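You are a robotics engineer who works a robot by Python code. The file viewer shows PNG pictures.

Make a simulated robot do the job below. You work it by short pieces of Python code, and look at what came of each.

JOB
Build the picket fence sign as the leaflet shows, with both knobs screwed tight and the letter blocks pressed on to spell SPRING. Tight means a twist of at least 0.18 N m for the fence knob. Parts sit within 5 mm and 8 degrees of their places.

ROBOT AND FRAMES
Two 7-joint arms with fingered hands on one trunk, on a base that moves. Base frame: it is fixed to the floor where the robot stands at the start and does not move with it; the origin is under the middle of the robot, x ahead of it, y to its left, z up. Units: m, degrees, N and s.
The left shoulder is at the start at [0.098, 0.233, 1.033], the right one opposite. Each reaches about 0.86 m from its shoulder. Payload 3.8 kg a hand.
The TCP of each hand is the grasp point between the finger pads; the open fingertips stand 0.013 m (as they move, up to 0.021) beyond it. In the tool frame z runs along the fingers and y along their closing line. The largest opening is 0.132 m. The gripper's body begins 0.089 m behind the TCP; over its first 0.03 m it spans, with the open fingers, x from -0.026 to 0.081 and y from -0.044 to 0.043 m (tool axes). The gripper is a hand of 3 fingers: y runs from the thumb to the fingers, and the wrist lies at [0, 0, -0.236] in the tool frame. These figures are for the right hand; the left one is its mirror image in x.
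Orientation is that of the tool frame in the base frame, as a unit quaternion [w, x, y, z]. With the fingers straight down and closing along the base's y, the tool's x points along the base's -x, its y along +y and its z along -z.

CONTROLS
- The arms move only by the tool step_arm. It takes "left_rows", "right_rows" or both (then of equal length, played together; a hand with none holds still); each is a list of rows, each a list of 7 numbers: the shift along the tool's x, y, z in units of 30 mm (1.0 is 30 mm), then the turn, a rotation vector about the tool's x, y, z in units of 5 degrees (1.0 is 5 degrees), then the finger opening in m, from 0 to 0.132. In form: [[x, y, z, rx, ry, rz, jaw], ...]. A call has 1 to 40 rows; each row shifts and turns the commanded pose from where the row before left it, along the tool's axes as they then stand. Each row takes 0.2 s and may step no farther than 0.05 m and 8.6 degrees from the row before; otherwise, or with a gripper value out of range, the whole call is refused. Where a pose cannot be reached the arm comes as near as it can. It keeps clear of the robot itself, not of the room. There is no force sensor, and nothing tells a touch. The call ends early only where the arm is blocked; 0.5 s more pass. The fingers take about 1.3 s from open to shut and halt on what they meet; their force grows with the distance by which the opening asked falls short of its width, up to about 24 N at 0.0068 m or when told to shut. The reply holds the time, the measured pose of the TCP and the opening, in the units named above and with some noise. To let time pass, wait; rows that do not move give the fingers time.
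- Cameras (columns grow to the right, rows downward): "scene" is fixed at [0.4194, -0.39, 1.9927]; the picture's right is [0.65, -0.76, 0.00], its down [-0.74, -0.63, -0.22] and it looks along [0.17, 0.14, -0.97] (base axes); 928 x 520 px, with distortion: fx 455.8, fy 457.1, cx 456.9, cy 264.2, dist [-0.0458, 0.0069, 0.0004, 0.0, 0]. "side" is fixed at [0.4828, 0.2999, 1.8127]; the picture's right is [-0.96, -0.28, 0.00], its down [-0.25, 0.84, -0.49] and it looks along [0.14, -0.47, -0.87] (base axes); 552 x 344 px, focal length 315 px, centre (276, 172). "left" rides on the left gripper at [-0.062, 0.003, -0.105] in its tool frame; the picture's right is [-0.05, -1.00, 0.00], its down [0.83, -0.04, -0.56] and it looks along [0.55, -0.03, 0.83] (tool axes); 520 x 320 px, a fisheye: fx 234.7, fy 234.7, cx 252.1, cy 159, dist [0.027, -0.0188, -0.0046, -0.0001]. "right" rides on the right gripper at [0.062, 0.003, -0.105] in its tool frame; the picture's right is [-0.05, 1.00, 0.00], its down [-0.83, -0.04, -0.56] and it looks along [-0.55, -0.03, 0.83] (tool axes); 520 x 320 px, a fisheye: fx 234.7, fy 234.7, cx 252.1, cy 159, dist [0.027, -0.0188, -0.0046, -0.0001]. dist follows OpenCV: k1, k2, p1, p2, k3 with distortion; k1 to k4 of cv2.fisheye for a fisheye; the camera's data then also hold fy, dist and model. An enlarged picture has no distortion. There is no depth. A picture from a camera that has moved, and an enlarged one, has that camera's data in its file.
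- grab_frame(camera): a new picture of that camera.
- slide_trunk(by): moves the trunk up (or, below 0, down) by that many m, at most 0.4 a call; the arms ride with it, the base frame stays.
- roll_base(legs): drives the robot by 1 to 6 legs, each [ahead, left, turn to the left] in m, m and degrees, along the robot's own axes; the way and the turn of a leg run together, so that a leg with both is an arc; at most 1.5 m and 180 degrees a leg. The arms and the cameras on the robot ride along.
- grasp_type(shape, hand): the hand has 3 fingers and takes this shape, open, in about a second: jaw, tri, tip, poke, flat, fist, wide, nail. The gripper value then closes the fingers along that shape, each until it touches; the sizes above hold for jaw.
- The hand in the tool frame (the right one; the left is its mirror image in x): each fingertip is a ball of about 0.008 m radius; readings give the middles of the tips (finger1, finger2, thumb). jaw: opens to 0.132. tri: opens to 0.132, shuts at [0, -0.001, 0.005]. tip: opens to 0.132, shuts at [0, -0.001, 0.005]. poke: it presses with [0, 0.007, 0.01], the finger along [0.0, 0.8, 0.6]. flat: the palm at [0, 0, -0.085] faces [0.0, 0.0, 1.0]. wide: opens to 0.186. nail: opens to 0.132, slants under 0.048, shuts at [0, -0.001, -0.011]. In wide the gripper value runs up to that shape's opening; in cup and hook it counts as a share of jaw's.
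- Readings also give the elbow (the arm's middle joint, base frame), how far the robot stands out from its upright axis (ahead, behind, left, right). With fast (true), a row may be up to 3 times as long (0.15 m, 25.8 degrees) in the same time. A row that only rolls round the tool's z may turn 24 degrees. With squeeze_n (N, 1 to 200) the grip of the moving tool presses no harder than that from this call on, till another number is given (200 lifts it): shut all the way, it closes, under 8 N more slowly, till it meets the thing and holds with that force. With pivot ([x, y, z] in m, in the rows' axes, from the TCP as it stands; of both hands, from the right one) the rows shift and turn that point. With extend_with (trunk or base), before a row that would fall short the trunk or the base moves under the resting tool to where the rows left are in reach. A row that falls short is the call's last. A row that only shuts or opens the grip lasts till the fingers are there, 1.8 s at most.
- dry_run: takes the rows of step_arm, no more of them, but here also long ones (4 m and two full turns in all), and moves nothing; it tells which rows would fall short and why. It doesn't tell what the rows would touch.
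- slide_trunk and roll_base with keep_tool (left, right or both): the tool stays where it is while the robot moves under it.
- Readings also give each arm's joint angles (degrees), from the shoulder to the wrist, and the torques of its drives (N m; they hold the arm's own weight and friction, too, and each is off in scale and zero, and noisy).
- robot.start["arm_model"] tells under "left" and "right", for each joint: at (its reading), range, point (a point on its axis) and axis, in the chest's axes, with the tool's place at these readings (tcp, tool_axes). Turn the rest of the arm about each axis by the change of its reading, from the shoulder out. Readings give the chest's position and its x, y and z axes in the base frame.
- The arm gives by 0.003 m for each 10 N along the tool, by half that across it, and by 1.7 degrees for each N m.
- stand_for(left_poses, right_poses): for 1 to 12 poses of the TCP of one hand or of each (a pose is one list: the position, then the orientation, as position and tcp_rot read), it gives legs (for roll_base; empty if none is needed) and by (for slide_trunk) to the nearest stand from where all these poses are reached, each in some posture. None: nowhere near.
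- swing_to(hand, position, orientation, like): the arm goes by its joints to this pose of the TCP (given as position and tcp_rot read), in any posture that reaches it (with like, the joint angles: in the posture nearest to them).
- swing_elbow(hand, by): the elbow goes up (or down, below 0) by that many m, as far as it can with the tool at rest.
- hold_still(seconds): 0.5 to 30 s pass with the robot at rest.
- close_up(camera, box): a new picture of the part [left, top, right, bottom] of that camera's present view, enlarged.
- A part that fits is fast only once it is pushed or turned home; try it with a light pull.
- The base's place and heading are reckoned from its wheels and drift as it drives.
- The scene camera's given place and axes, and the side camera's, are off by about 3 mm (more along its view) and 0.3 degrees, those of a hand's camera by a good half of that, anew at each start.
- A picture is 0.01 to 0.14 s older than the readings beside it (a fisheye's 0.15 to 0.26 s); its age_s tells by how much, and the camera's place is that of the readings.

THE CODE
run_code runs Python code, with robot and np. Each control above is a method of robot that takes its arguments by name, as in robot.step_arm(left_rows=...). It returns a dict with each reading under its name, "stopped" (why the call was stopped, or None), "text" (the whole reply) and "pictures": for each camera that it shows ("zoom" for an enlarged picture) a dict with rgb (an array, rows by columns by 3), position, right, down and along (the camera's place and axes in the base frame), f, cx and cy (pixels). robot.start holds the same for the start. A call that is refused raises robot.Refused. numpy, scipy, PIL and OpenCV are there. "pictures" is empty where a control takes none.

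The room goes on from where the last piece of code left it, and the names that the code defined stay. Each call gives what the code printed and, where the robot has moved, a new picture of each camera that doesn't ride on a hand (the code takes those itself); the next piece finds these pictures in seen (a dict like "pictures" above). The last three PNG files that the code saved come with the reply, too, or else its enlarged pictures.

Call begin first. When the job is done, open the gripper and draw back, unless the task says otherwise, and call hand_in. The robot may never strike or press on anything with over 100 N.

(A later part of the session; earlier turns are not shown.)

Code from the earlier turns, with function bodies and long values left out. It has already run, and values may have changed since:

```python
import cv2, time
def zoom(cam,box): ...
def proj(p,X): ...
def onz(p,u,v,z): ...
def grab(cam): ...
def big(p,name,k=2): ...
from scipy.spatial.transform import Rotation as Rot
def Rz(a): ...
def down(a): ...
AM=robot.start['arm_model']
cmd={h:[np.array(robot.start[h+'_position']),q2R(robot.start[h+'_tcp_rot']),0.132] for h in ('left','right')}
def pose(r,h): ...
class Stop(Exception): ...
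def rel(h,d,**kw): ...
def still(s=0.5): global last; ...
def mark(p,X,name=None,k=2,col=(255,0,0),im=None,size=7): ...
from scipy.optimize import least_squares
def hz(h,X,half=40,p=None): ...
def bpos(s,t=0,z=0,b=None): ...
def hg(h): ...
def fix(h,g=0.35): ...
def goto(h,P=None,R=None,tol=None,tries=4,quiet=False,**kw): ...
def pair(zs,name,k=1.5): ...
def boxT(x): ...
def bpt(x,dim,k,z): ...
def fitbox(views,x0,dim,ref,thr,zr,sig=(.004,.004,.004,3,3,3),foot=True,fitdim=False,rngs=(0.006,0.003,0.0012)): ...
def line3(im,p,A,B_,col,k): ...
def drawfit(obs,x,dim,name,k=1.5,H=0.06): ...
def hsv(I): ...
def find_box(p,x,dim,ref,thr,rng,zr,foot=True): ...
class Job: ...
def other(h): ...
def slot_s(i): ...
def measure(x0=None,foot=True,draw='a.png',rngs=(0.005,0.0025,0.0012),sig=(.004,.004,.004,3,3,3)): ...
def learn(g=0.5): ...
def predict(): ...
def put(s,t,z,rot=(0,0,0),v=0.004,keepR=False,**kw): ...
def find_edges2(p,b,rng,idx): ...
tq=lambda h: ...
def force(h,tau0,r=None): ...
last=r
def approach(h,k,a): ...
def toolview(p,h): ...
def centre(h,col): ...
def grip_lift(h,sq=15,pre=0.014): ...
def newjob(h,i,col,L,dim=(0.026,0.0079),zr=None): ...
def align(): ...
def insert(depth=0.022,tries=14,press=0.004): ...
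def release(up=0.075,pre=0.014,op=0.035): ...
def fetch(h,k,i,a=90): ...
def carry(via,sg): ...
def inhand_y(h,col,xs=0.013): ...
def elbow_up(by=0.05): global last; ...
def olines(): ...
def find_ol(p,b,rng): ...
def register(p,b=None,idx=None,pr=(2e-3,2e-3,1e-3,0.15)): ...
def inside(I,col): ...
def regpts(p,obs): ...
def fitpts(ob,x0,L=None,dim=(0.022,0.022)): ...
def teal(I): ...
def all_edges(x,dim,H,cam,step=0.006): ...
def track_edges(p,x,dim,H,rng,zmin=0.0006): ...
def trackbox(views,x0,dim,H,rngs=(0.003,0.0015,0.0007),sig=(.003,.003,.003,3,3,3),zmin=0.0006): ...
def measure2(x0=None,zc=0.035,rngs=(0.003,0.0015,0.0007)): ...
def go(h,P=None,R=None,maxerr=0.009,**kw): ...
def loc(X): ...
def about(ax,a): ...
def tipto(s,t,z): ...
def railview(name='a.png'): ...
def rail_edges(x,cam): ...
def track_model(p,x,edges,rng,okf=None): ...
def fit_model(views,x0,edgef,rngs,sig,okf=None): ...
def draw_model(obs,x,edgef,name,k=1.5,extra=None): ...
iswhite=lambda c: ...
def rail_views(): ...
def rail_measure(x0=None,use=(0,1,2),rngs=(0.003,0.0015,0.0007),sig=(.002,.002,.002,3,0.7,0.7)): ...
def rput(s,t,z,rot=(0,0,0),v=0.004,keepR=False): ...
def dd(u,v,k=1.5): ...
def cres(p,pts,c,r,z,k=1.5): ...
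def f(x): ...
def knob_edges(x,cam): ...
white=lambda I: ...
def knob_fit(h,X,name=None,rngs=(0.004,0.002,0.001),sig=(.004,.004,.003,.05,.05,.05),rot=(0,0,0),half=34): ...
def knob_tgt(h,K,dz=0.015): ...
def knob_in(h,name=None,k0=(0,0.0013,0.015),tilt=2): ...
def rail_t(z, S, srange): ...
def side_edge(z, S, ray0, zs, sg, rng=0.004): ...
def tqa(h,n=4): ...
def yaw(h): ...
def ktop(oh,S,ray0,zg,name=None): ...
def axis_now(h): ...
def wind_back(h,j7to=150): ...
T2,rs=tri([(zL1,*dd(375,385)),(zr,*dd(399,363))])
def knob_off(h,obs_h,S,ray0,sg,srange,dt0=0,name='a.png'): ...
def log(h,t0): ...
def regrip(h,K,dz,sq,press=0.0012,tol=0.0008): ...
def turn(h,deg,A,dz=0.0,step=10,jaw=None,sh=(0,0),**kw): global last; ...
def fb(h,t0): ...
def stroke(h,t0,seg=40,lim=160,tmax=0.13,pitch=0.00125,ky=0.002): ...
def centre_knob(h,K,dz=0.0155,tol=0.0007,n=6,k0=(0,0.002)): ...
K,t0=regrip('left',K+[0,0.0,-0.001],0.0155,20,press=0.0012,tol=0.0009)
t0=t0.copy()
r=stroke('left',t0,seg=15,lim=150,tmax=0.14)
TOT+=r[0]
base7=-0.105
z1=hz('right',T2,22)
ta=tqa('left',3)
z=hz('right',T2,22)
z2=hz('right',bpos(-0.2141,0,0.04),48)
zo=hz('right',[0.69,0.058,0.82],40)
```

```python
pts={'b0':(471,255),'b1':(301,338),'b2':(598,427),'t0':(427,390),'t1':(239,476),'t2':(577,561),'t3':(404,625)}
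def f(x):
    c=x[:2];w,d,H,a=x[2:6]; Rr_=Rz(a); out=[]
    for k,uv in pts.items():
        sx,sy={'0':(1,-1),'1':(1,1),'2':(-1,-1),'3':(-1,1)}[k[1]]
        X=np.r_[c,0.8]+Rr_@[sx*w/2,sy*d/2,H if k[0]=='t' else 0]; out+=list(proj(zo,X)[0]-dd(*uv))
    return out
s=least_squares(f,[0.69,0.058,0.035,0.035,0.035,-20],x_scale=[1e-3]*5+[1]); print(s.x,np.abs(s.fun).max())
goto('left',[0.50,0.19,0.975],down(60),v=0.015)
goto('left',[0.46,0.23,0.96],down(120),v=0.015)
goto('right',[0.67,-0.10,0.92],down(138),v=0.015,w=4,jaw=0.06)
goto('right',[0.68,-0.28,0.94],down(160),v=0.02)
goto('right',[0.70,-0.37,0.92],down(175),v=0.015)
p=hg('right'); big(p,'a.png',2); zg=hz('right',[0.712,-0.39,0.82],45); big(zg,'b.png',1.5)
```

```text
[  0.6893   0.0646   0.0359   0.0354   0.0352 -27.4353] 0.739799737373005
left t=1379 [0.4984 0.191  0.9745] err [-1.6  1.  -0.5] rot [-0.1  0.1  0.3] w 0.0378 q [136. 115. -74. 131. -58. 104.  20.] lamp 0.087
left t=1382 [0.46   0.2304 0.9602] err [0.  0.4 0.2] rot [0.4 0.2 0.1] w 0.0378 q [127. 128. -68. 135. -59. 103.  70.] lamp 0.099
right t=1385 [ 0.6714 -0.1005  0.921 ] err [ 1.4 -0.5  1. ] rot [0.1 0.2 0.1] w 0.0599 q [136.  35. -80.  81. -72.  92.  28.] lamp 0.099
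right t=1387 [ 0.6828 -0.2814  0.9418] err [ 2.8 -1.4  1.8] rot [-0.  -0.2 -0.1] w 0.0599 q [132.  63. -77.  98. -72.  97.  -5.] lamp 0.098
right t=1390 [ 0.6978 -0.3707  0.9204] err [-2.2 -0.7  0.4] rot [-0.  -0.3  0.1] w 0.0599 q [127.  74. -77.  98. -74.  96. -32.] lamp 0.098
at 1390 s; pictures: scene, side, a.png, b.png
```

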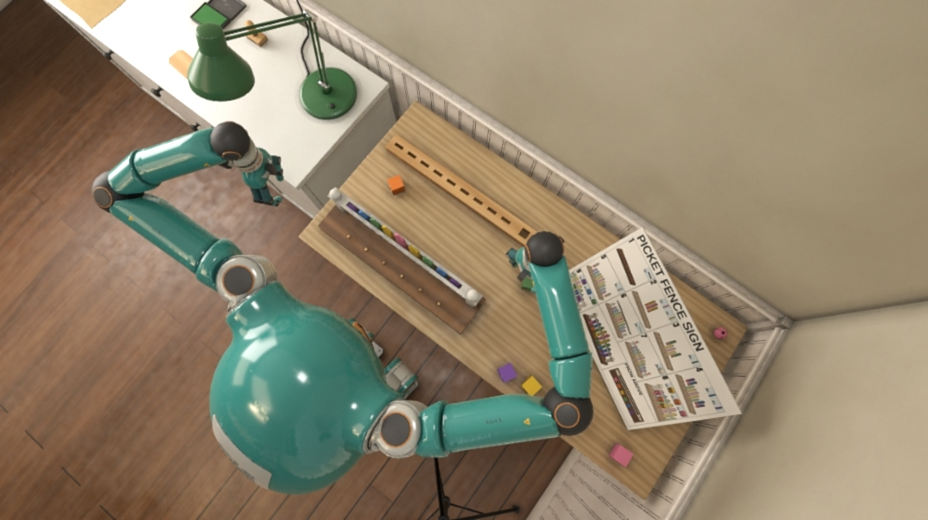

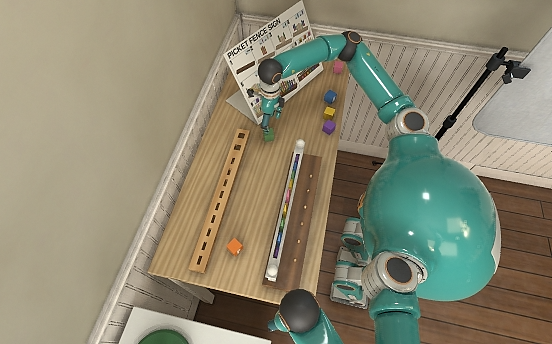

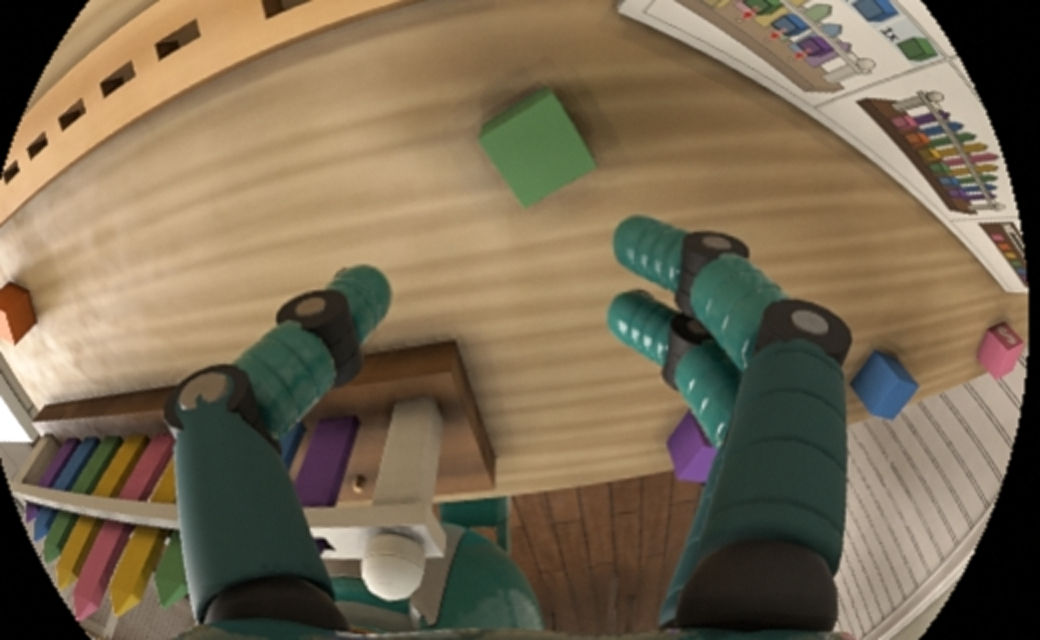

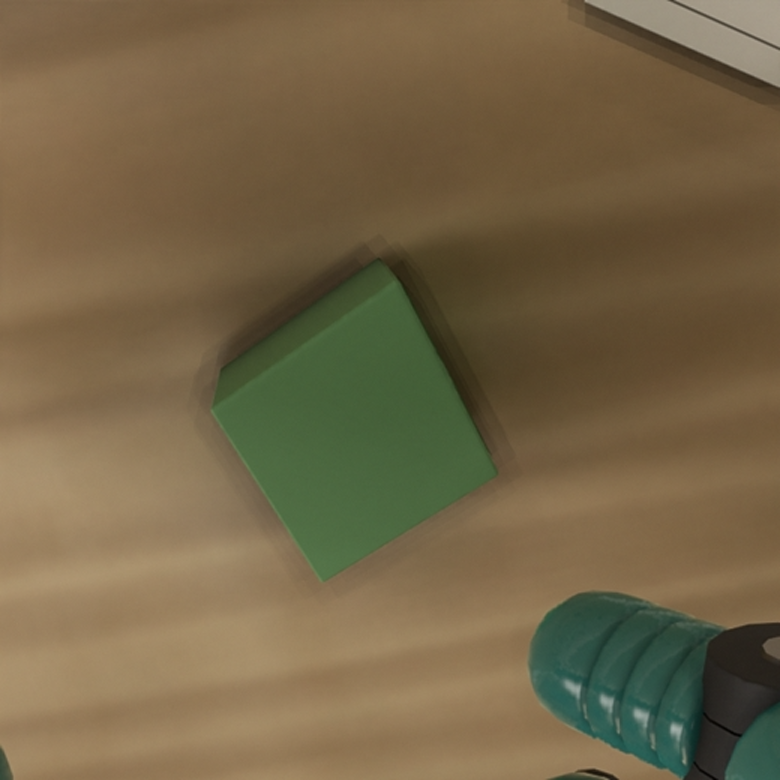

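```python
zp=hz('right',[0.522,-0.826,0.82],22)
goto('right',[0.70,-0.43,0.92],down(113),v=0.015)
zg2=hz('right',[0.712,-0.39,0.82],40)
pair([zp,zg2],'a.png')
goto('right',[0.58,-0.60,0.92],down(113),v=0.02)
goto('right',[0.55,-0.78,0.92],down(150),v=0.02)
p=hg('right'); big(p,'b.png',2); zp2=hz('right',[0.522,-0.826,0.82],40); big(zp2,'c.png',1.5)
```

```text
right t=1393 [ 0.6995 -0.429   0.9222] err [-0.5  1.   2.2] rot [0.1 0.1 0.3] w 0.0599 q [128.  81. -81.  97. -73.  95.  21.] lamp 0.099
right t=1396 [ 0.5766 -0.601   0.9174] err [-3.4 -1.  -2.6] rot [0.1 0.1 0.3] w 0.0599 q [121. 115. -79. 111. -72.  96.   0.] lamp 0.099
right t=1399 [ 0.5539 -0.7783  0.9225] err [3.9 1.7 2.5] rot [ 0.3 -0.2 -0.1] w 0.0599 q [122. 120. -88.  82. -76.  97. -70.] lamp 0.099
at 1399 s; pictures: scene, side, a.png, b.png, c.png
```

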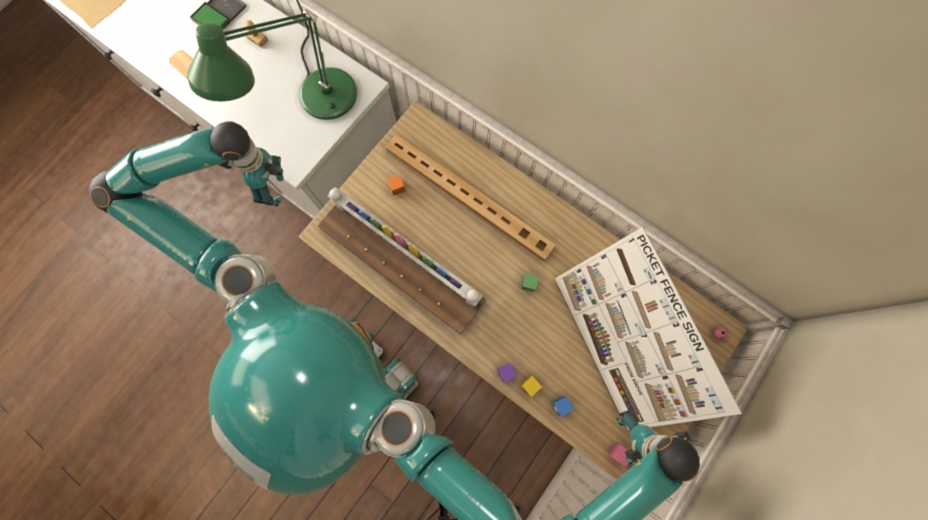

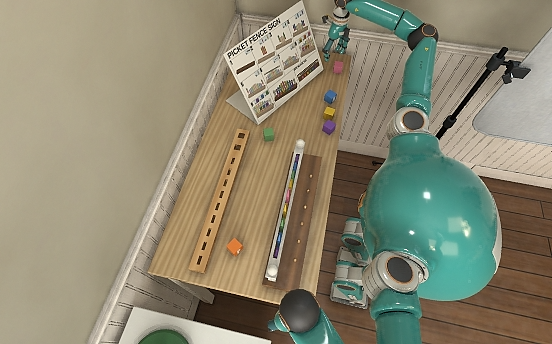

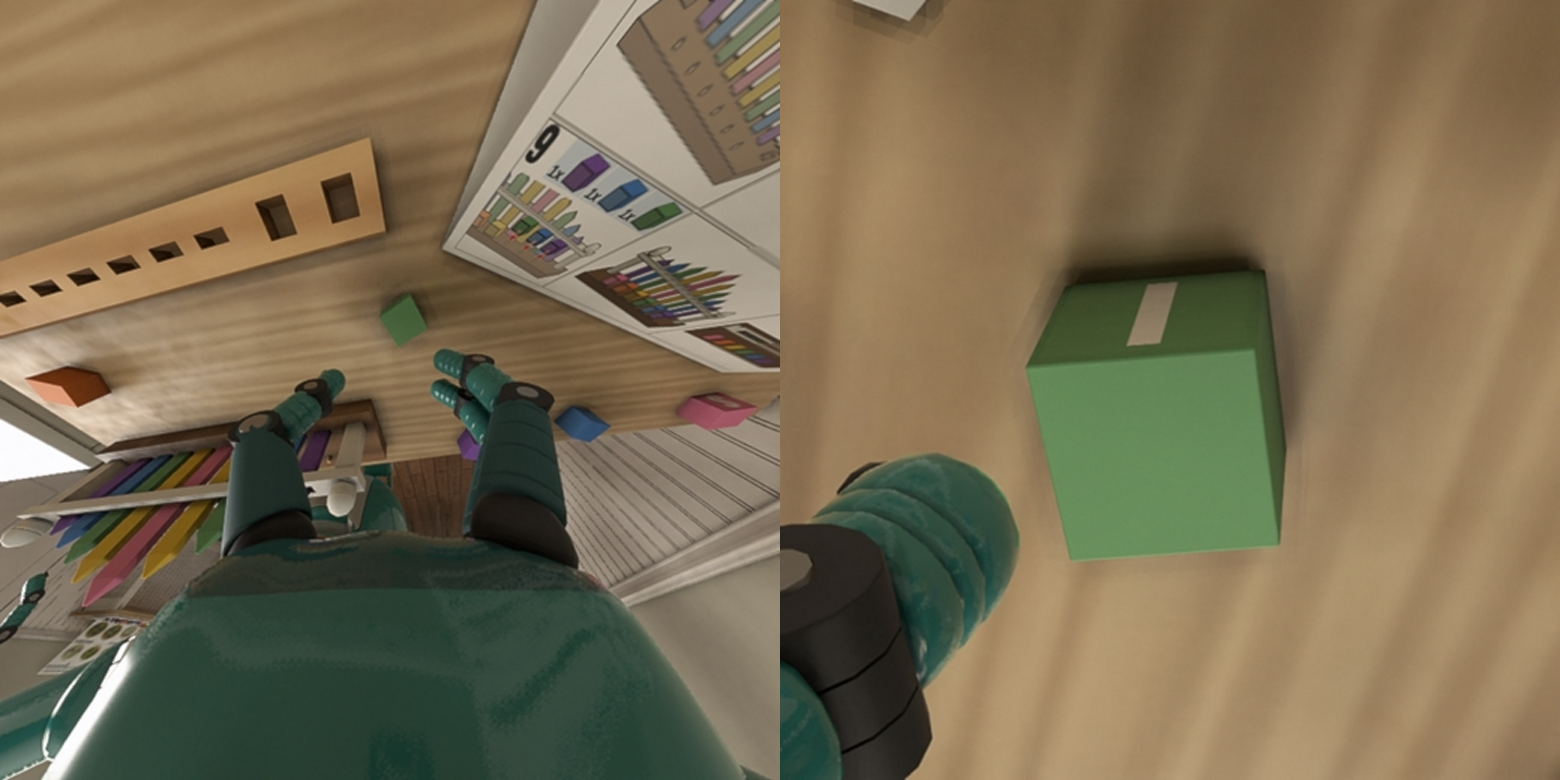

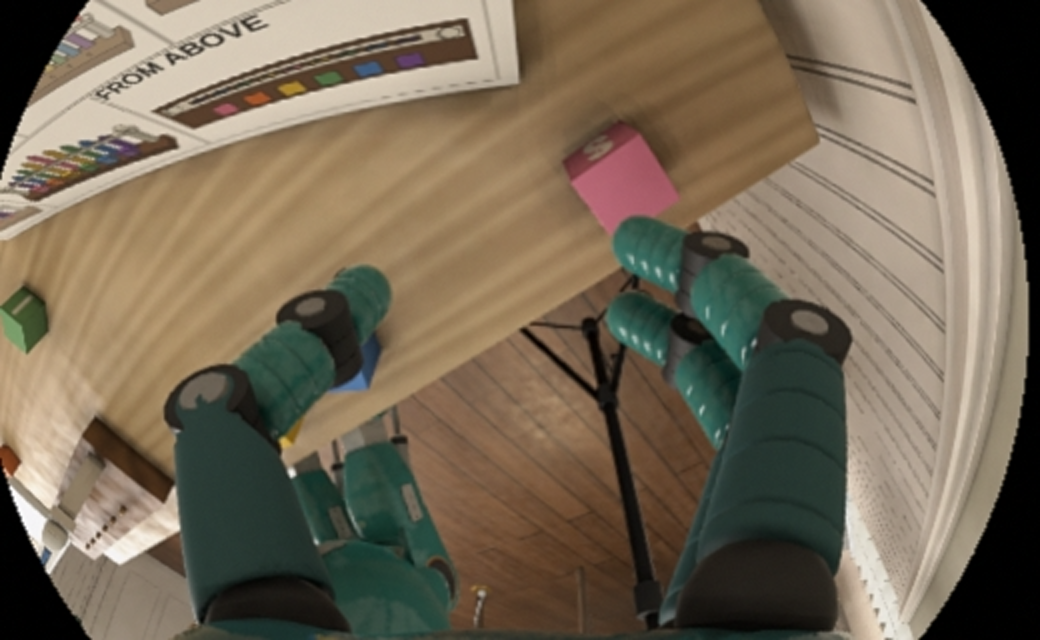

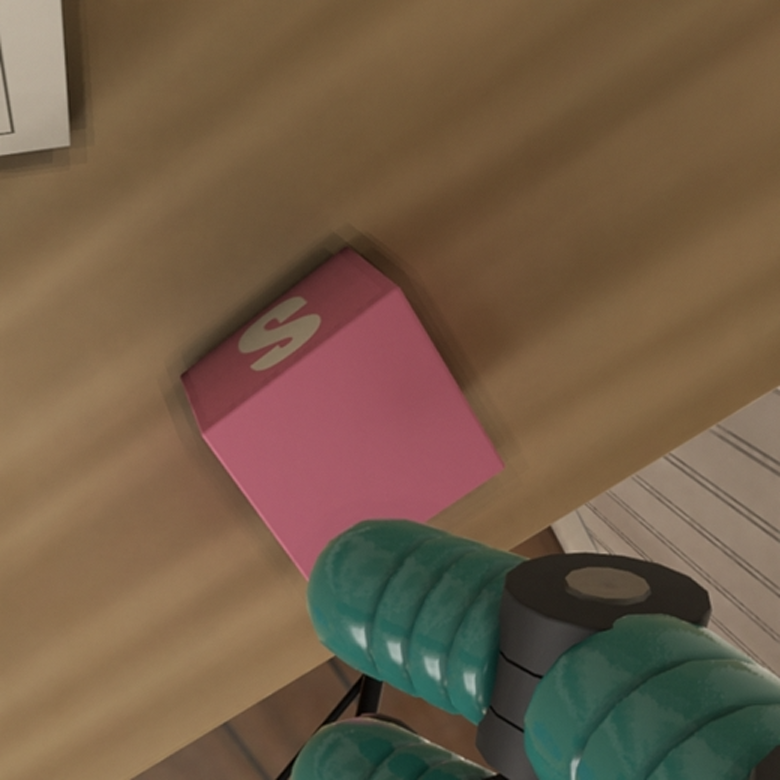

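```python
BW=0.0356; BH=0.0353
def block_edges(x,cam):
    o,R=boxT(x); c=R.T@(cam-o)-[0,0,BH/2]; hw=np.array([BW/2,BW/2,BH/2]); E=[]
    for k in range(3):
        i,j=[a for a in range(3) if a!=k]
        for si in (-1,1):
            for sj in (-1,1):
                vi=si*c[i]-hw[i]; vj=sj*c[j]-hw[j]
                if max(vi,vj)<0.002 or (min(vi,vj)>-0.004 and min(vi,vj)<0.012): continue
                for u in (-0.7,-0.35,0,0.35,0.7):
                    m=np.zeros(3); m[i]=si*hw[i]; m[j]=sj*hw[j]; m[k]=u*hw[k]; E.append((m+[0,0,BH/2],np.eye(3)[k]))
    return E
def block_init(z,col,X,z0=0.8):
    # brute-force silhouette match for x,y,yaw
    M=inside(z['rgb'].astype(float),col)&~teal(z['rgb'].astype(float)); Tm=teal(z['rgb'].astype(float)); M=cv2.resize(M.astype(np.uint8),None,fx=.25,fy=.25,interpolation=cv2.INTER_NEAREST)>0; Tm=cv2.resize(Tm.astype(np.uint8),None,fx=.25,fy=.25,interpolation=cv2.INTER_NEAREST)>0
    C=np.array([[a*BW/2,b*BW/2,c*BH] for a in(-1,1) for b in(-1,1) for c in(0,1)])
    def sc(v):
        uv=proj(z,np.array([v[0],v[1],z0])+C@Rz(v[2]).T)/4; im=np.zeros(M.shape,np.uint8); cv2.fillConvexPoly(im,cv2.convexHull(np.round(uv*8).astype(np.int32)),1,shift=3); im=(im>0)&~Tm
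        return (im&M).sum()/max(1,(im|M).sum())
    n,lab,st,ce=cv2.connectedComponentsWithStats(M.astype(np.uint8)); u0=proj(z,np.r_[X[:2],z0+0.02])[0]/4
    k=min([i for i in range(1,n) if st[i,4]>200],key=lambda i:np.linalg.norm(ce[i]-u0)); M=lab==k
    c=onz(z,*(ce[k]*4),z0+0.02); best=max(([c[0],c[1],a] for a in range(-45,45,6)),key=sc); best=np.array(best,float); s=sc(best)
    for stp in (4,2,1,0.5):
        for it in range(8):
            cand=[best+np.array(d)*stp for d in ([.001,0,0],[-.001,0,0],[0,.001,0],[0,-.001,0],[0,0,2],[0,0,-2])]; ss=[sc(q) for q in cand]
            if max(ss)<=s: break
            s=max(ss); best=cand[int(np.argmax(ss))]
    return np.array([best[0],best[1],z0,0,0,best[2]]),s
def block_fit(views,x0,col,tilt=0.05,sz=0.003,rngs=(0.0025,0.0012,0.0007),name=None):
    x,obs,m=fit_model(views,x0,block_edges,rngs,(.003,.003,sz,tilt,tilt,3),lambda I: bool(inside(I[None],col)[0]))
    if name: draw_model(obs,x,block_edges,name)
    return x,obs,m
allobs=[]
for z,col,X,nm in ((zp2,'pink',[0.522,-0.826],'a.png'),(zg2,'green',[0.712,-0.39],'b.png'),(zo,'orange',[0.689,0.064],'c.png')):
    x0,s=block_init(z,col,X); x,obs,m=block_fit([z],x0,col,name=nm); print(col,x0.round(4),round(s,2),x.round(4),round(m,3),len(obs[0][1]))
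```

```text
pink [ 0.5231 -0.8248  0.8     0.      0.      6.    ] 0.88 [ 0.5239 -0.8248  0.8015  0.0032  0.4747  5.0202] 0.075 29
green [ 0.7142 -0.387   0.8     0.      0.     23.    ] 0.92 [ 0.7143 -0.387   0.8009 -0.031   0.1209 24.4068] 0.04 39
orange [  0.6889   0.0663   0.8      0.       0.     -27.    ] 0.48 [  0.6895   0.0641   0.8011  -0.0126   0.0319 -27.1117] 0.02 20
at 1399 s; pictures: a.png, b.png, c.png
```

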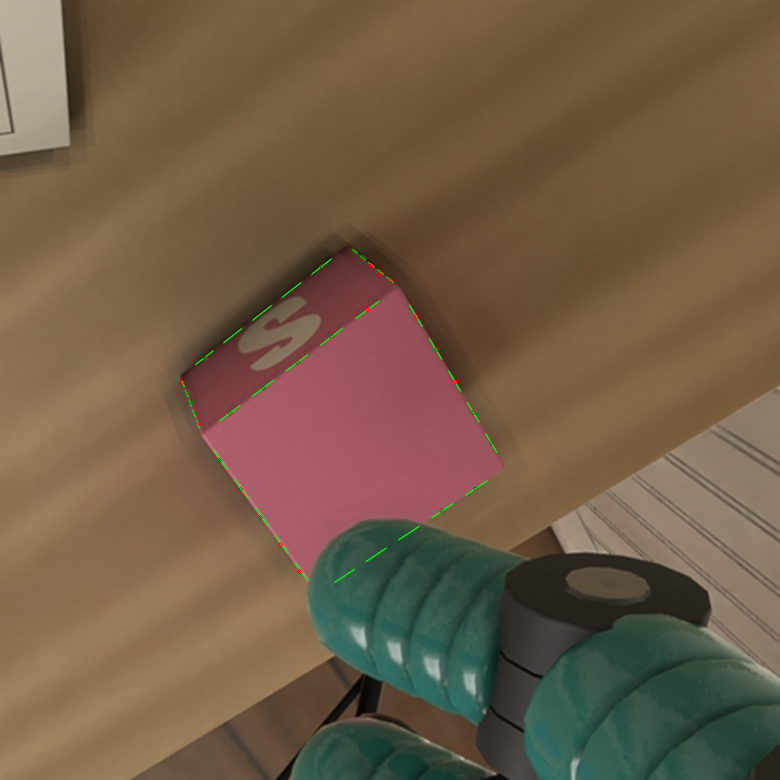

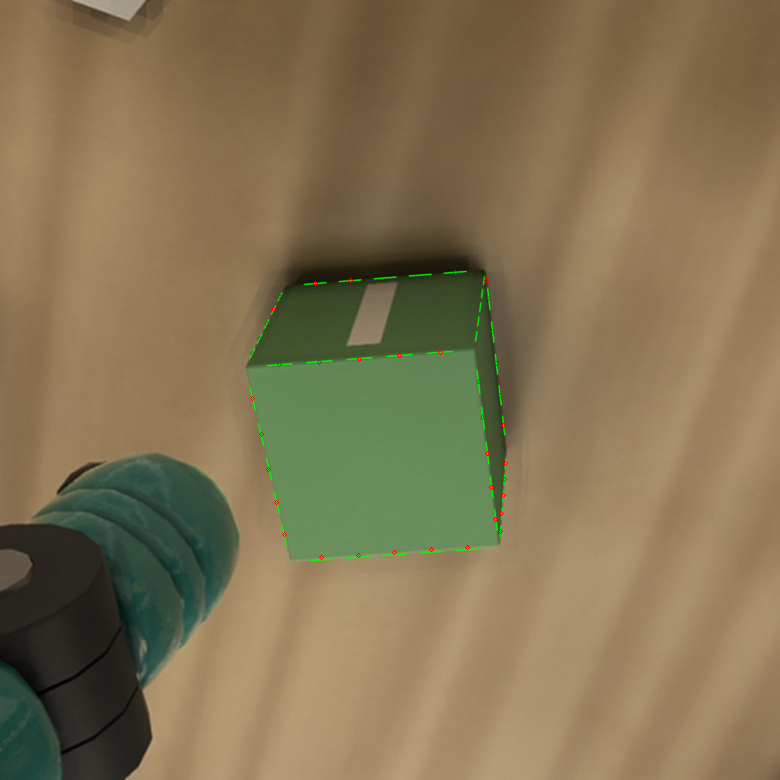

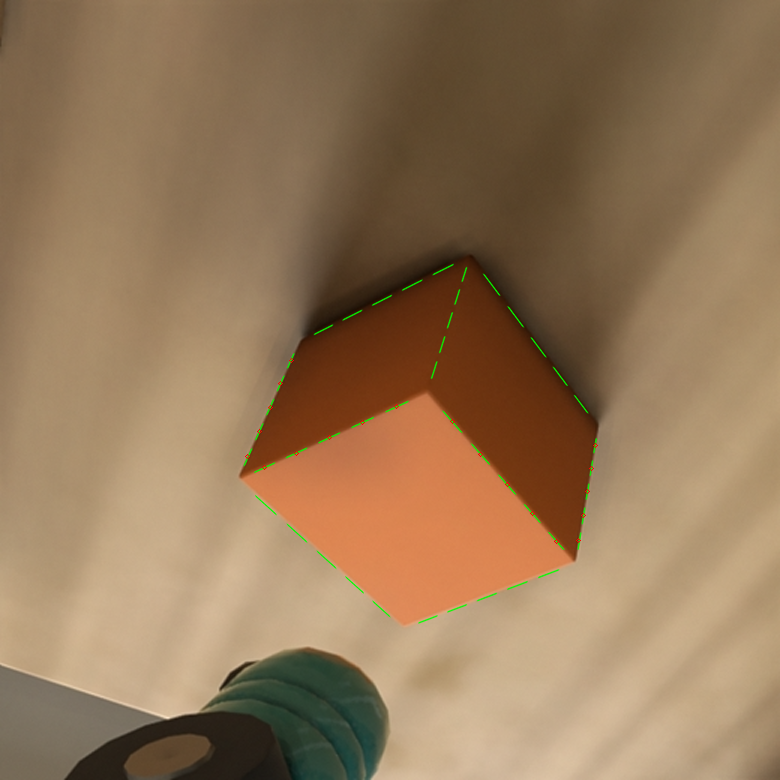

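```python
LEAN=6
def Rblk(h,phi,lean=LEAN):
    u=np.array([np.cos(np.radians(phi)),np.sin(np.radians(phi)),0]); ax=np.cross([0,0,-1.],-u)
    return Rot.from_rotvec(ax*np.radians(lean)).as_matrix()@down(phi-180 if h=='right' else phi)
def wrap(a,p=90): return (a+p/2)%p-p/2
def see_block(h,x,col,name=None,init=False,tilt=0.01,half=None):
    c=np.array(x[:3])+[0,0,BH/2]; P=pose(last,h)[0]; half=half or float(np.clip(0.036/np.linalg.norm(P+[0,0,0.115]-c)*235,36,66))
    z=hz(h,c,half)
    if init: x,s=block_init(z,col,x,x[2])
    okf=None if col=='orange' else (lambda I: bool(inside(I[None],col)[0]))
    x,obs,m=fit_model([z],x,block_edges,(0.0035,0.0015,0.0007),(.003,.003,.003,tilt,tilt,3),okf)
    if name: draw_model(obs,x,block_edges,name)
    n=len(obs[0][1]); print(' block',x.round(4),'res %.3f n %d'%(m,n))
    if n<14 or m>0.2: draw_model(obs,x,block_edges,'a.png'); raise Stop('bad fit')
    return x
GZ=BH-0.0035
def approach_block(h,x,phi,col,init=False):
    goto(h,np.array(x[:3])+[0,0,0.085],Rblk(h,phi),jaw=0.058,v=0.02,w=7)
    x=see_block(h,x,col,init=init); phi+=wrap(x[5]-phi)
    goto(h,x[:3]+[0,0,0.056],Rblk(h,phi),v=0.008)
    x=see_block(h,x,col); phi+=wrap(x[5]-phi)
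    goto(h,x[:3]+[0,0,GZ+0.004],Rblk(h,phi),v=0.006)
    for i in range(6):
        x=see_block(h,x,col,'a.png'); P,R=pose(last,h); e=x[:3]+[0,0,GZ]-P; k=R.T@e; print('  off',(k*1e3).round(1),'yaw',round(wrap(x[5]-phi),1))
        if abs(k[0])<0.001 and abs(k[1])<0.0015 and abs(k[2])<0.0012: break
        go(h,cmd[h][0]+e*0.7,quiet=True); still(0.5)
    return x,phi
def take_block(h,sq=12):
    go(h,jaw=0.041,quiet=True); go(h,jaw=0.0,squeeze_n=sq,quiet=True); still(0.5); t0=tq(h); w0=last[h+'_gripper_width']
    rel(h,[0,0,0.015],v=0.005,quiet=True); still(0.5); print('w',w0,last[h+'_gripper_width'],force(h,t0).round(1),last[h+'_fingertips'])
    if not 0.03<last[h+'_gripper_width']<0.039: raise Stop('grip')
goto('right',[0.57,-0.62,0.93],down(120),v=0.02)
goto('right',[0.68,-0.43,0.92],down(114),v=0.02)
xg,phig=approach_block('right',np.array([0.7143,-0.387,0.801,0,0,24.4]),294.4,'green')
```

```text
right t=1401 [ 0.5675 -0.6199  0.9278] err [-2.5  0.1 -2.2] rot [-0.1  0.2 -0. ] w 0.0599 q [124. 117. -82. 110. -72.  97. -10.] lamp 0.099
right t=1404 [ 0.6796 -0.4288  0.9174] err [-0.4  1.2 -2.6] rot [-0.1  0.3 -0. ] w 0.0599 q [127.  84. -80. 102. -73.  95.  23.] lamp 0.099
right t=1406 [ 0.713  -0.3865  0.8852] err [-1.3  0.5 -0.8] rot [-0.3  0.1 -0.1] w 0.0583 q [123.  75. -80.  93. -72.  90.  21.] lamp 0.099
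 block [ 0.7135 -0.388   0.8025 -0.0006 -0.0006 24.4844] res 0.054 n 27
right t=1408 [ 0.7127 -0.3881  0.8591] err [-0.8 -0.1  0.6] rot [-0.3  0.1 -0.2] w 0.0583 q [120.  76. -81.  95. -73.  87.  21.] lamp 0.099
 block [ 0.7127 -0.3884  0.8011 -0.0022 -0.0008 24.3963] res 0.036 n 31
right t=1410 [ 0.7127 -0.3888  0.8368] err [-0.  -0.4 -0.1] rot [ 0.2 -0.1 -0. ] w 0.0583 q [118.  76. -81.  95. -74.  84.  21.] lamp 0.099
 block [ 0.7143 -0.3875  0.8002 -0.0036 -0.0016 24.526 ] res 0.042 n 27
  off [-0.  -1.9  4.9] yaw 0.1
 block [ 0.7133 -0.387   0.801  -0.0055 -0.0018 24.4501] res 0.039 n 30
  off [-0.6 -1.4  1.2] yaw 0.1
 block [ 0.7141 -0.3876  0.8004 -0.0071 -0.0023 24.5742] res 0.035 n 31
  off [1.5 0.9 0.9] yaw 0.2
 block [ 0.7132 -0.3873  0.8005 -0.0086 -0.0026 24.5111] res 0.088 n 26
  off [-1.8  0.8  0.5] yaw 0.1
 block [ 0.7148 -0.3885  0.7998 -0.0094 -0.0026 24.4716] res 0.067 n 25
  off [ 0.5 -1.2  0.5] yaw 0.1
at 1414 s; pictures: scene, side, a.png
```

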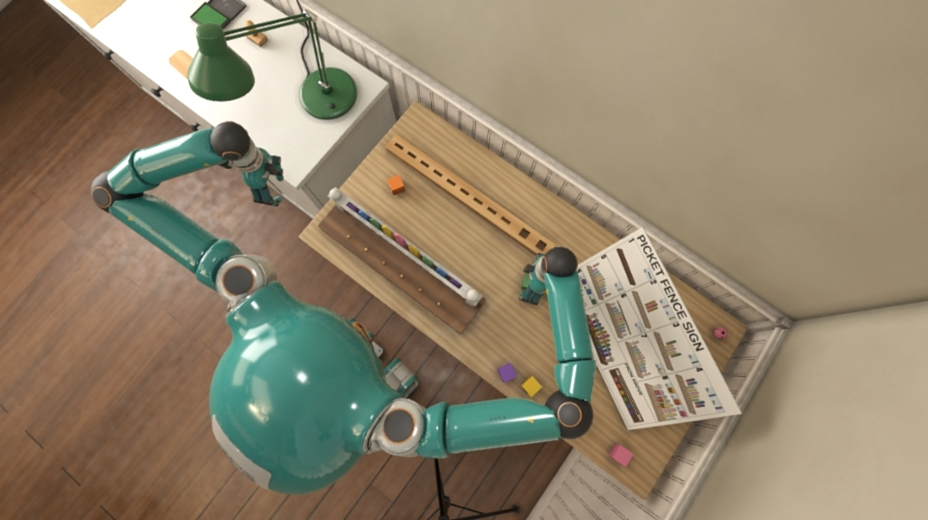

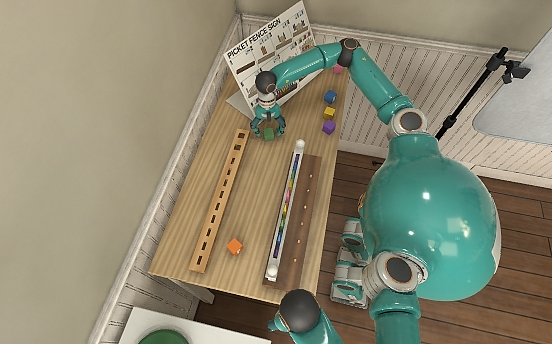

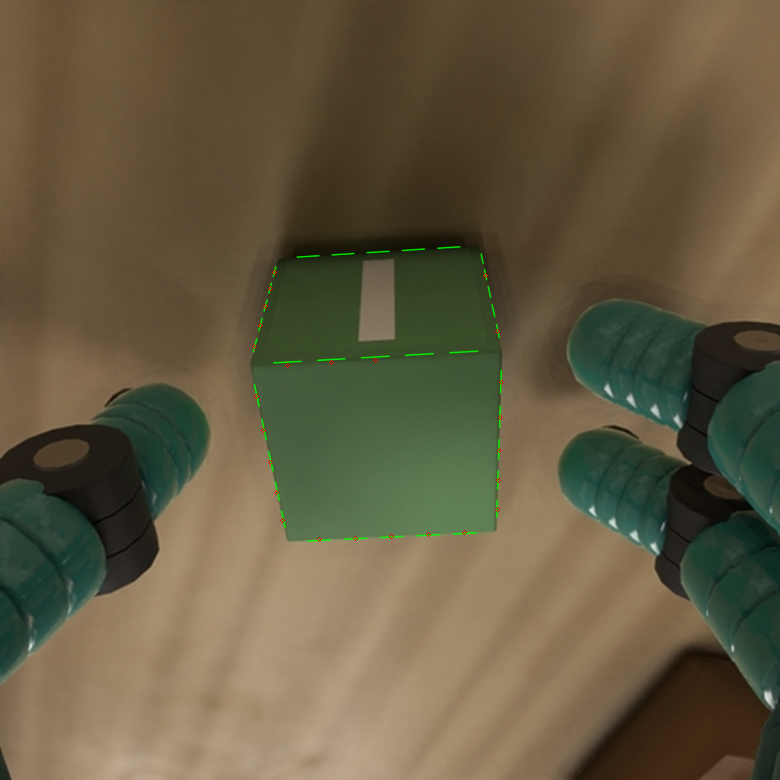

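```python
take_block('right')
goto('right',cmd['right'][0]+[0,0,0.02],v=0.01)
goto('right',[0.605,-0.44,0.86],Rblk('right',255),v=0.015)
goto('right',[0.605,-0.44,0.838],v=0.006); t0=tqa('right',2)
for i in range(8):
    rel('right',[0,0,-0.0015],quiet=True); still(0.5); F=force('right',t0); print(pose(last,'right')[0],F.round(1))
    if F[2]<-2: break
go('right',jaw=0.056,quiet=True); still(0.5); fix('right')
goto('right',cmd['right'][0]+[0,0,0.06],v=0.01)
xg=see_block('right',np.array([0.605,-0.44,0.801,0,0,-15]),'green','a.png')
```

```text
w 0.0315 0.0315 [ 0.2  0.2 -1. ] [[0.0121, 0.0229, 0.0048], [-0.0122, 0.023, 0.005], [-0.0003, -0.0254, 0.0041]]
right t=1419 [ 0.7139 -0.3891  0.8695] err [ 0.6 -2.1  2.7] rot [ 0.   0.  -0.1] w 0.0315 q [121.  76. -80.  94. -72.  88.  21.] lamp 0.099
right t=1422 [ 0.6046 -0.4386  0.8586] err [-0.4  1.4 -1.4] rot [ 0.1 -0.1 -0.1] w 0.0315 q [118.  99. -80. 123. -74.  80.  65.] lamp 0.099
right t=1424 [ 0.6043 -0.4411  0.8379] err [-0.7 -1.1 -0.1] rot [ 0.1 -0.1 -0.1] w 0.0315 q [115.  99. -81. 124. -76.  77.  65.] lamp 0.099
[ 0.6058 -0.4408  0.836 ] [-0.1  0.1  0.3]
[ 0.6046 -0.4412  0.8344] [-0.2  0.1  0.2]
[ 0.6047 -0.4412  0.8344] [ 0.1  0.  -0. ]
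[ 0.6049 -0.4418  0.8312] [-0.1  0.1 -0.3]
[ 0.6049 -0.4418  0.8309] [-0.3  0.1 -2.7]
right t=1433 [ 0.6063 -0.441   0.8893] err [ 1.5 -0.7 -0.9] rot [ 0. -0. -0.] w 0.0553 q [122.  99. -80. 121. -70.  84.  64.] lamp 0.099
 block [  0.6048  -0.4416   0.8001   0.0015   0.0008 -16.7209] res 0.057 n 24
at 1433 s; pictures: scene, side, a.png
```

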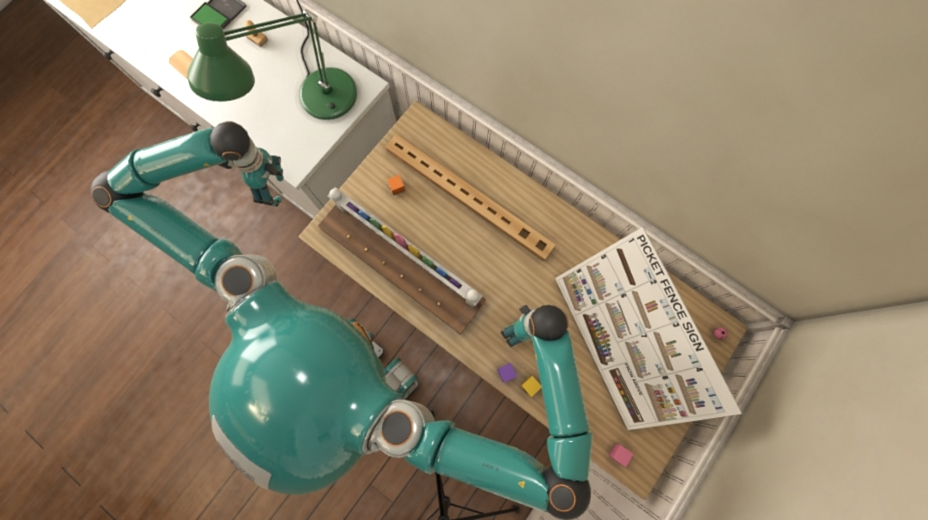

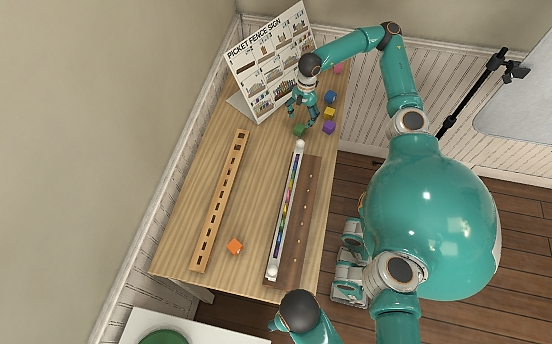

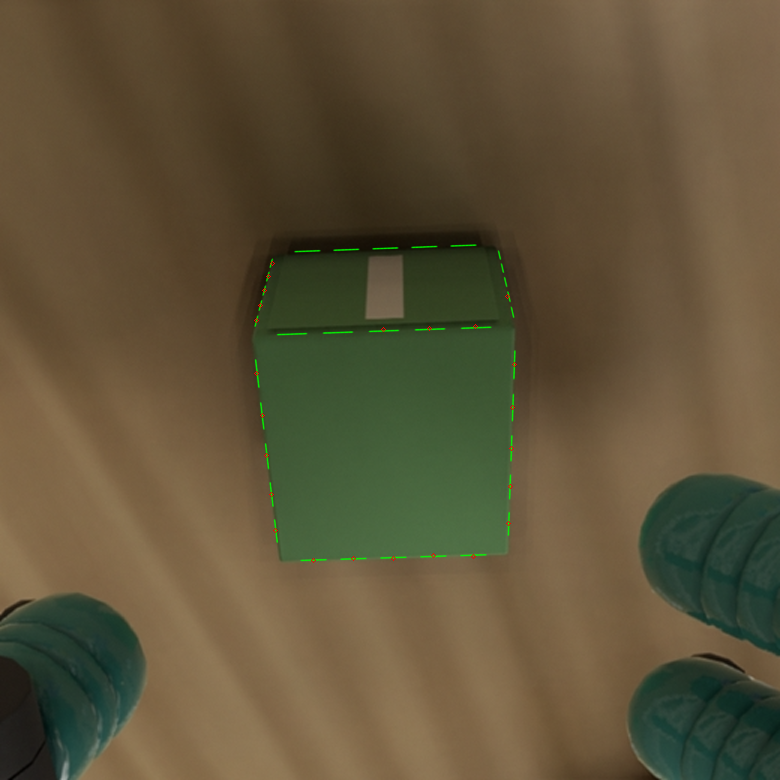

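```python
goto('right',[0.57,-0.60,0.93],down(120),v=0.02)
goto('right',[0.525,-0.80,0.93],down(175),v=0.02)
xp,phip=approach_block('right',np.array([0.5239,-0.8248,0.8015,0,0,5.0]),5.0,'pink')
big(hg('right'),'b.png',2)
```

```text
right t=1436 [ 0.57   -0.6004  0.931 ] err [ 0.  -0.4  1. ] rot [-0.   0.2  0.3] w 0.0553 q [119. 116. -75. 111. -71.  97.  -6.] lamp 0.099
right t=1439 [ 0.5254 -0.8     0.9298] err [ 0.4  0.  -0.2] rot [-0.1  0.3 -0. ] w 0.0553 q [ 121.  123.  -87.   81.  -77.   99. -100.] lamp 0.099
right t=1441 [ 0.524  -0.8242  0.8882] err [0.1 0.6 1.7] rot [-0.2  0.1  0.1] w 0.0568 q [ 117.  119.  -92.   75.  -77.   95. -114.] lamp 0.099
 block [ 0.5256 -0.8232  0.8009 -0.0004  0.0024  4.6078] res 0.065 n 34
right t=1442 [ 0.5265 -0.8231  0.8573] err [0.9 0.1 0.4] rot [-0.2  0.1  0.5] w 0.0568 q [ 114.  118.  -95.   76.  -74.   90. -114.] lamp 0.099
 block [ 0.526  -0.8247  0.8012 -0.0008  0.0046  4.8209] res 0.032 n 33
right t=1444 [ 0.5267 -0.8244  0.8371] err [0.7 0.3 0.1] rot [ 0.2 -0.5  0.3] w 0.0568 q [ 112.  118.  -98.   76.  -73.   86. -115.] lamp 0.099
 block [ 0.5251 -0.8242  0.8016 -0.0012  0.0076  5.0382] res 0.076 n 34
  off [-1.2 -0.3  3.8] yaw 0.2
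 block [ 0.5252 -0.8251  0.8001 -0.0008  0.0105  5.1227] res 0.049 n 34
  off [0.  1.  2.6] yaw 0.3
 block [ 0.5264 -0.8237  0.8009 -0.0007  0.0129  5.0983] res 0.063 n 33
  off [ 1.4 -2.  -0.7] yaw 0.3
 block [ 0.5258 -0.8244  0.8012 -0.0005  0.0154  4.7202] res 0.047 n 33
  off [ 1.  -1.3 -1.6] yaw -0.1
 block [ 0.5247 -0.8233  0.8002  0.0005  0.0177  4.8253] res 0.056 n 33
  off [-1.4 -0.3  1. ] yaw 0.0
 block [ 0.5246 -0.8233  0.8003  0.0014  0.0188  4.8383] res 0.056 n 30
  off [-1.5 -0.5  0.9] yaw 0.0
at 1450 s; pictures: scene, side, a.png, b.png
```

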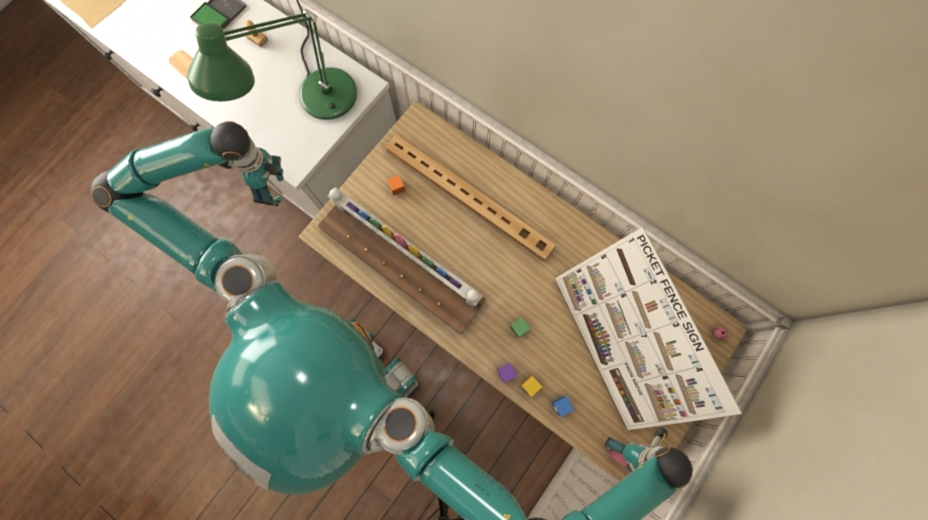

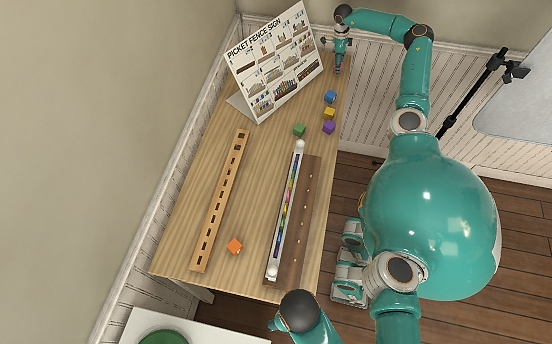

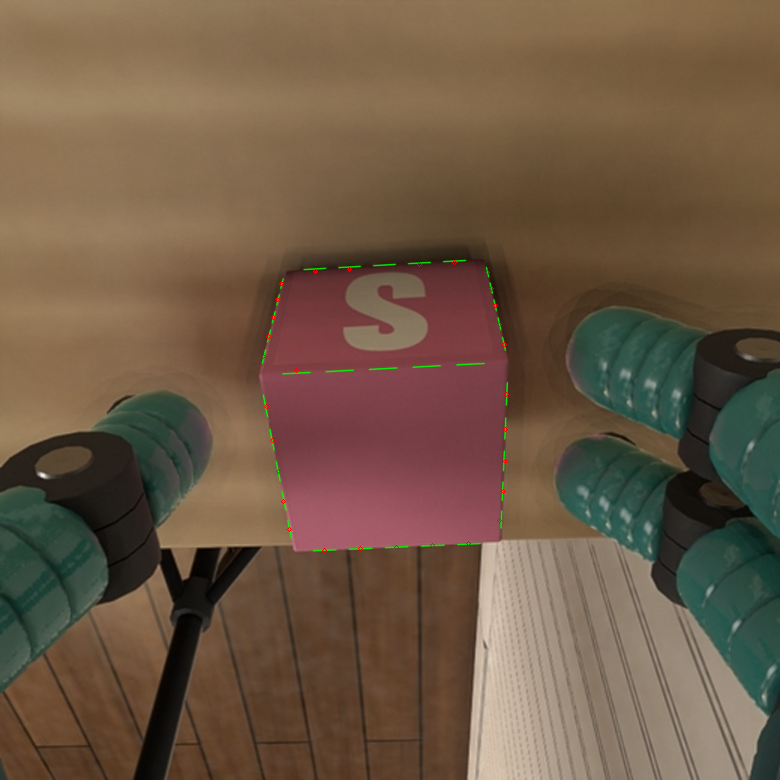

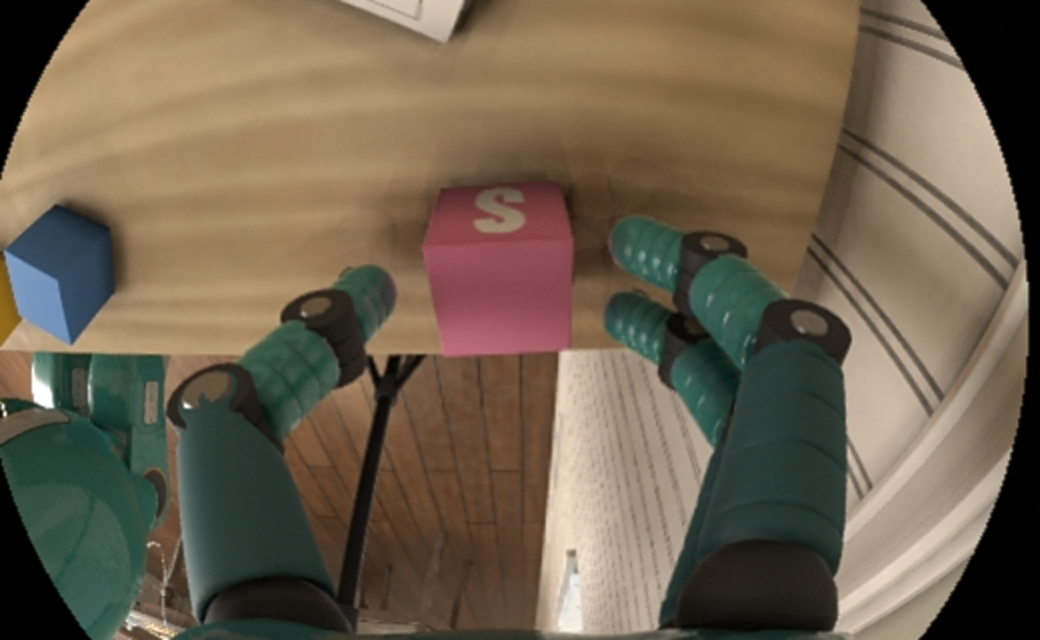

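```python
xp=see_block('right',xp,'pink'); P,R=pose(last,'right'); print((R.T@(xp[:3]+[0,0,GZ]-P)*1e3).round(1))
take_block('right',sq=15)
goto('right',cmd['right'][0]+[-0.005,0.005,0.07],v=0.012)
goto('right',[0.55,-0.62,0.95],Rblk('right',300),v=0.02,w=7)
goto('right',[0.64,-0.42,0.99],Rblk('right',225),v=0.02,w=7)
print(last['right_elbow'],last['left_elbow'],last['stands out'],last['right_gripper_width'])
z=zoom('side',[330,60,552,344]); big(z,'a.png',1.6)
p=grab('scene'); mark(p,[[0.215,-0.42,0],[0.02,-0.66,0.3],[0.0,-0.147,0],[-0.3,-0.147,0],[-0.3,0.13,0],[-0.3,-0.42,0]],'b.png',2,size=15)
```

```text
block [ 0.5259 -0.8238  0.8009  0.0011  0.0209  5.1394] res 0.040 n 32
[ 1.  -0.3  0.3]
w 0.0322 0.0321 [ 0.3 -0.  -0.5] [[0.0117, 0.0239, 0.0046], [-0.0128, 0.023, 0.0045], [-0.0001, -0.0238, 0.0043]]
right t=1456 [ 0.5205 -0.8194  0.9193] err [ 1.1 -2.   1.3] rot [ 0.1 -0.3  0.1] w 0.0321 q [ 118.  120.  -87.   74.  -78.  101. -114.] lamp 0.099
right t=1459 [ 0.5507 -0.6221  0.9484] err [ 0.7 -2.1 -1.6] rot [ 0.3  0.1 -0.3] w 0.0321 q [123. 119. -78. 105. -66. 102. -13.] lamp 0.099
right t=1462 [ 0.6409 -0.4191  0.9901] err [0.9 0.9 0.1] rot [-0.  -0.2 -0.1] w 0.0321 q [133.  90. -74. 108. -67.  98.  96.] lamp 0.099
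[0.4237, -0.6436, 1.141] [0.2293, 0.3961, 1.1154] [0.528, 0.283, 0.621, 0.562] 0.0321
at 1462 s; pictures: scene, side, a.png, b.png
```

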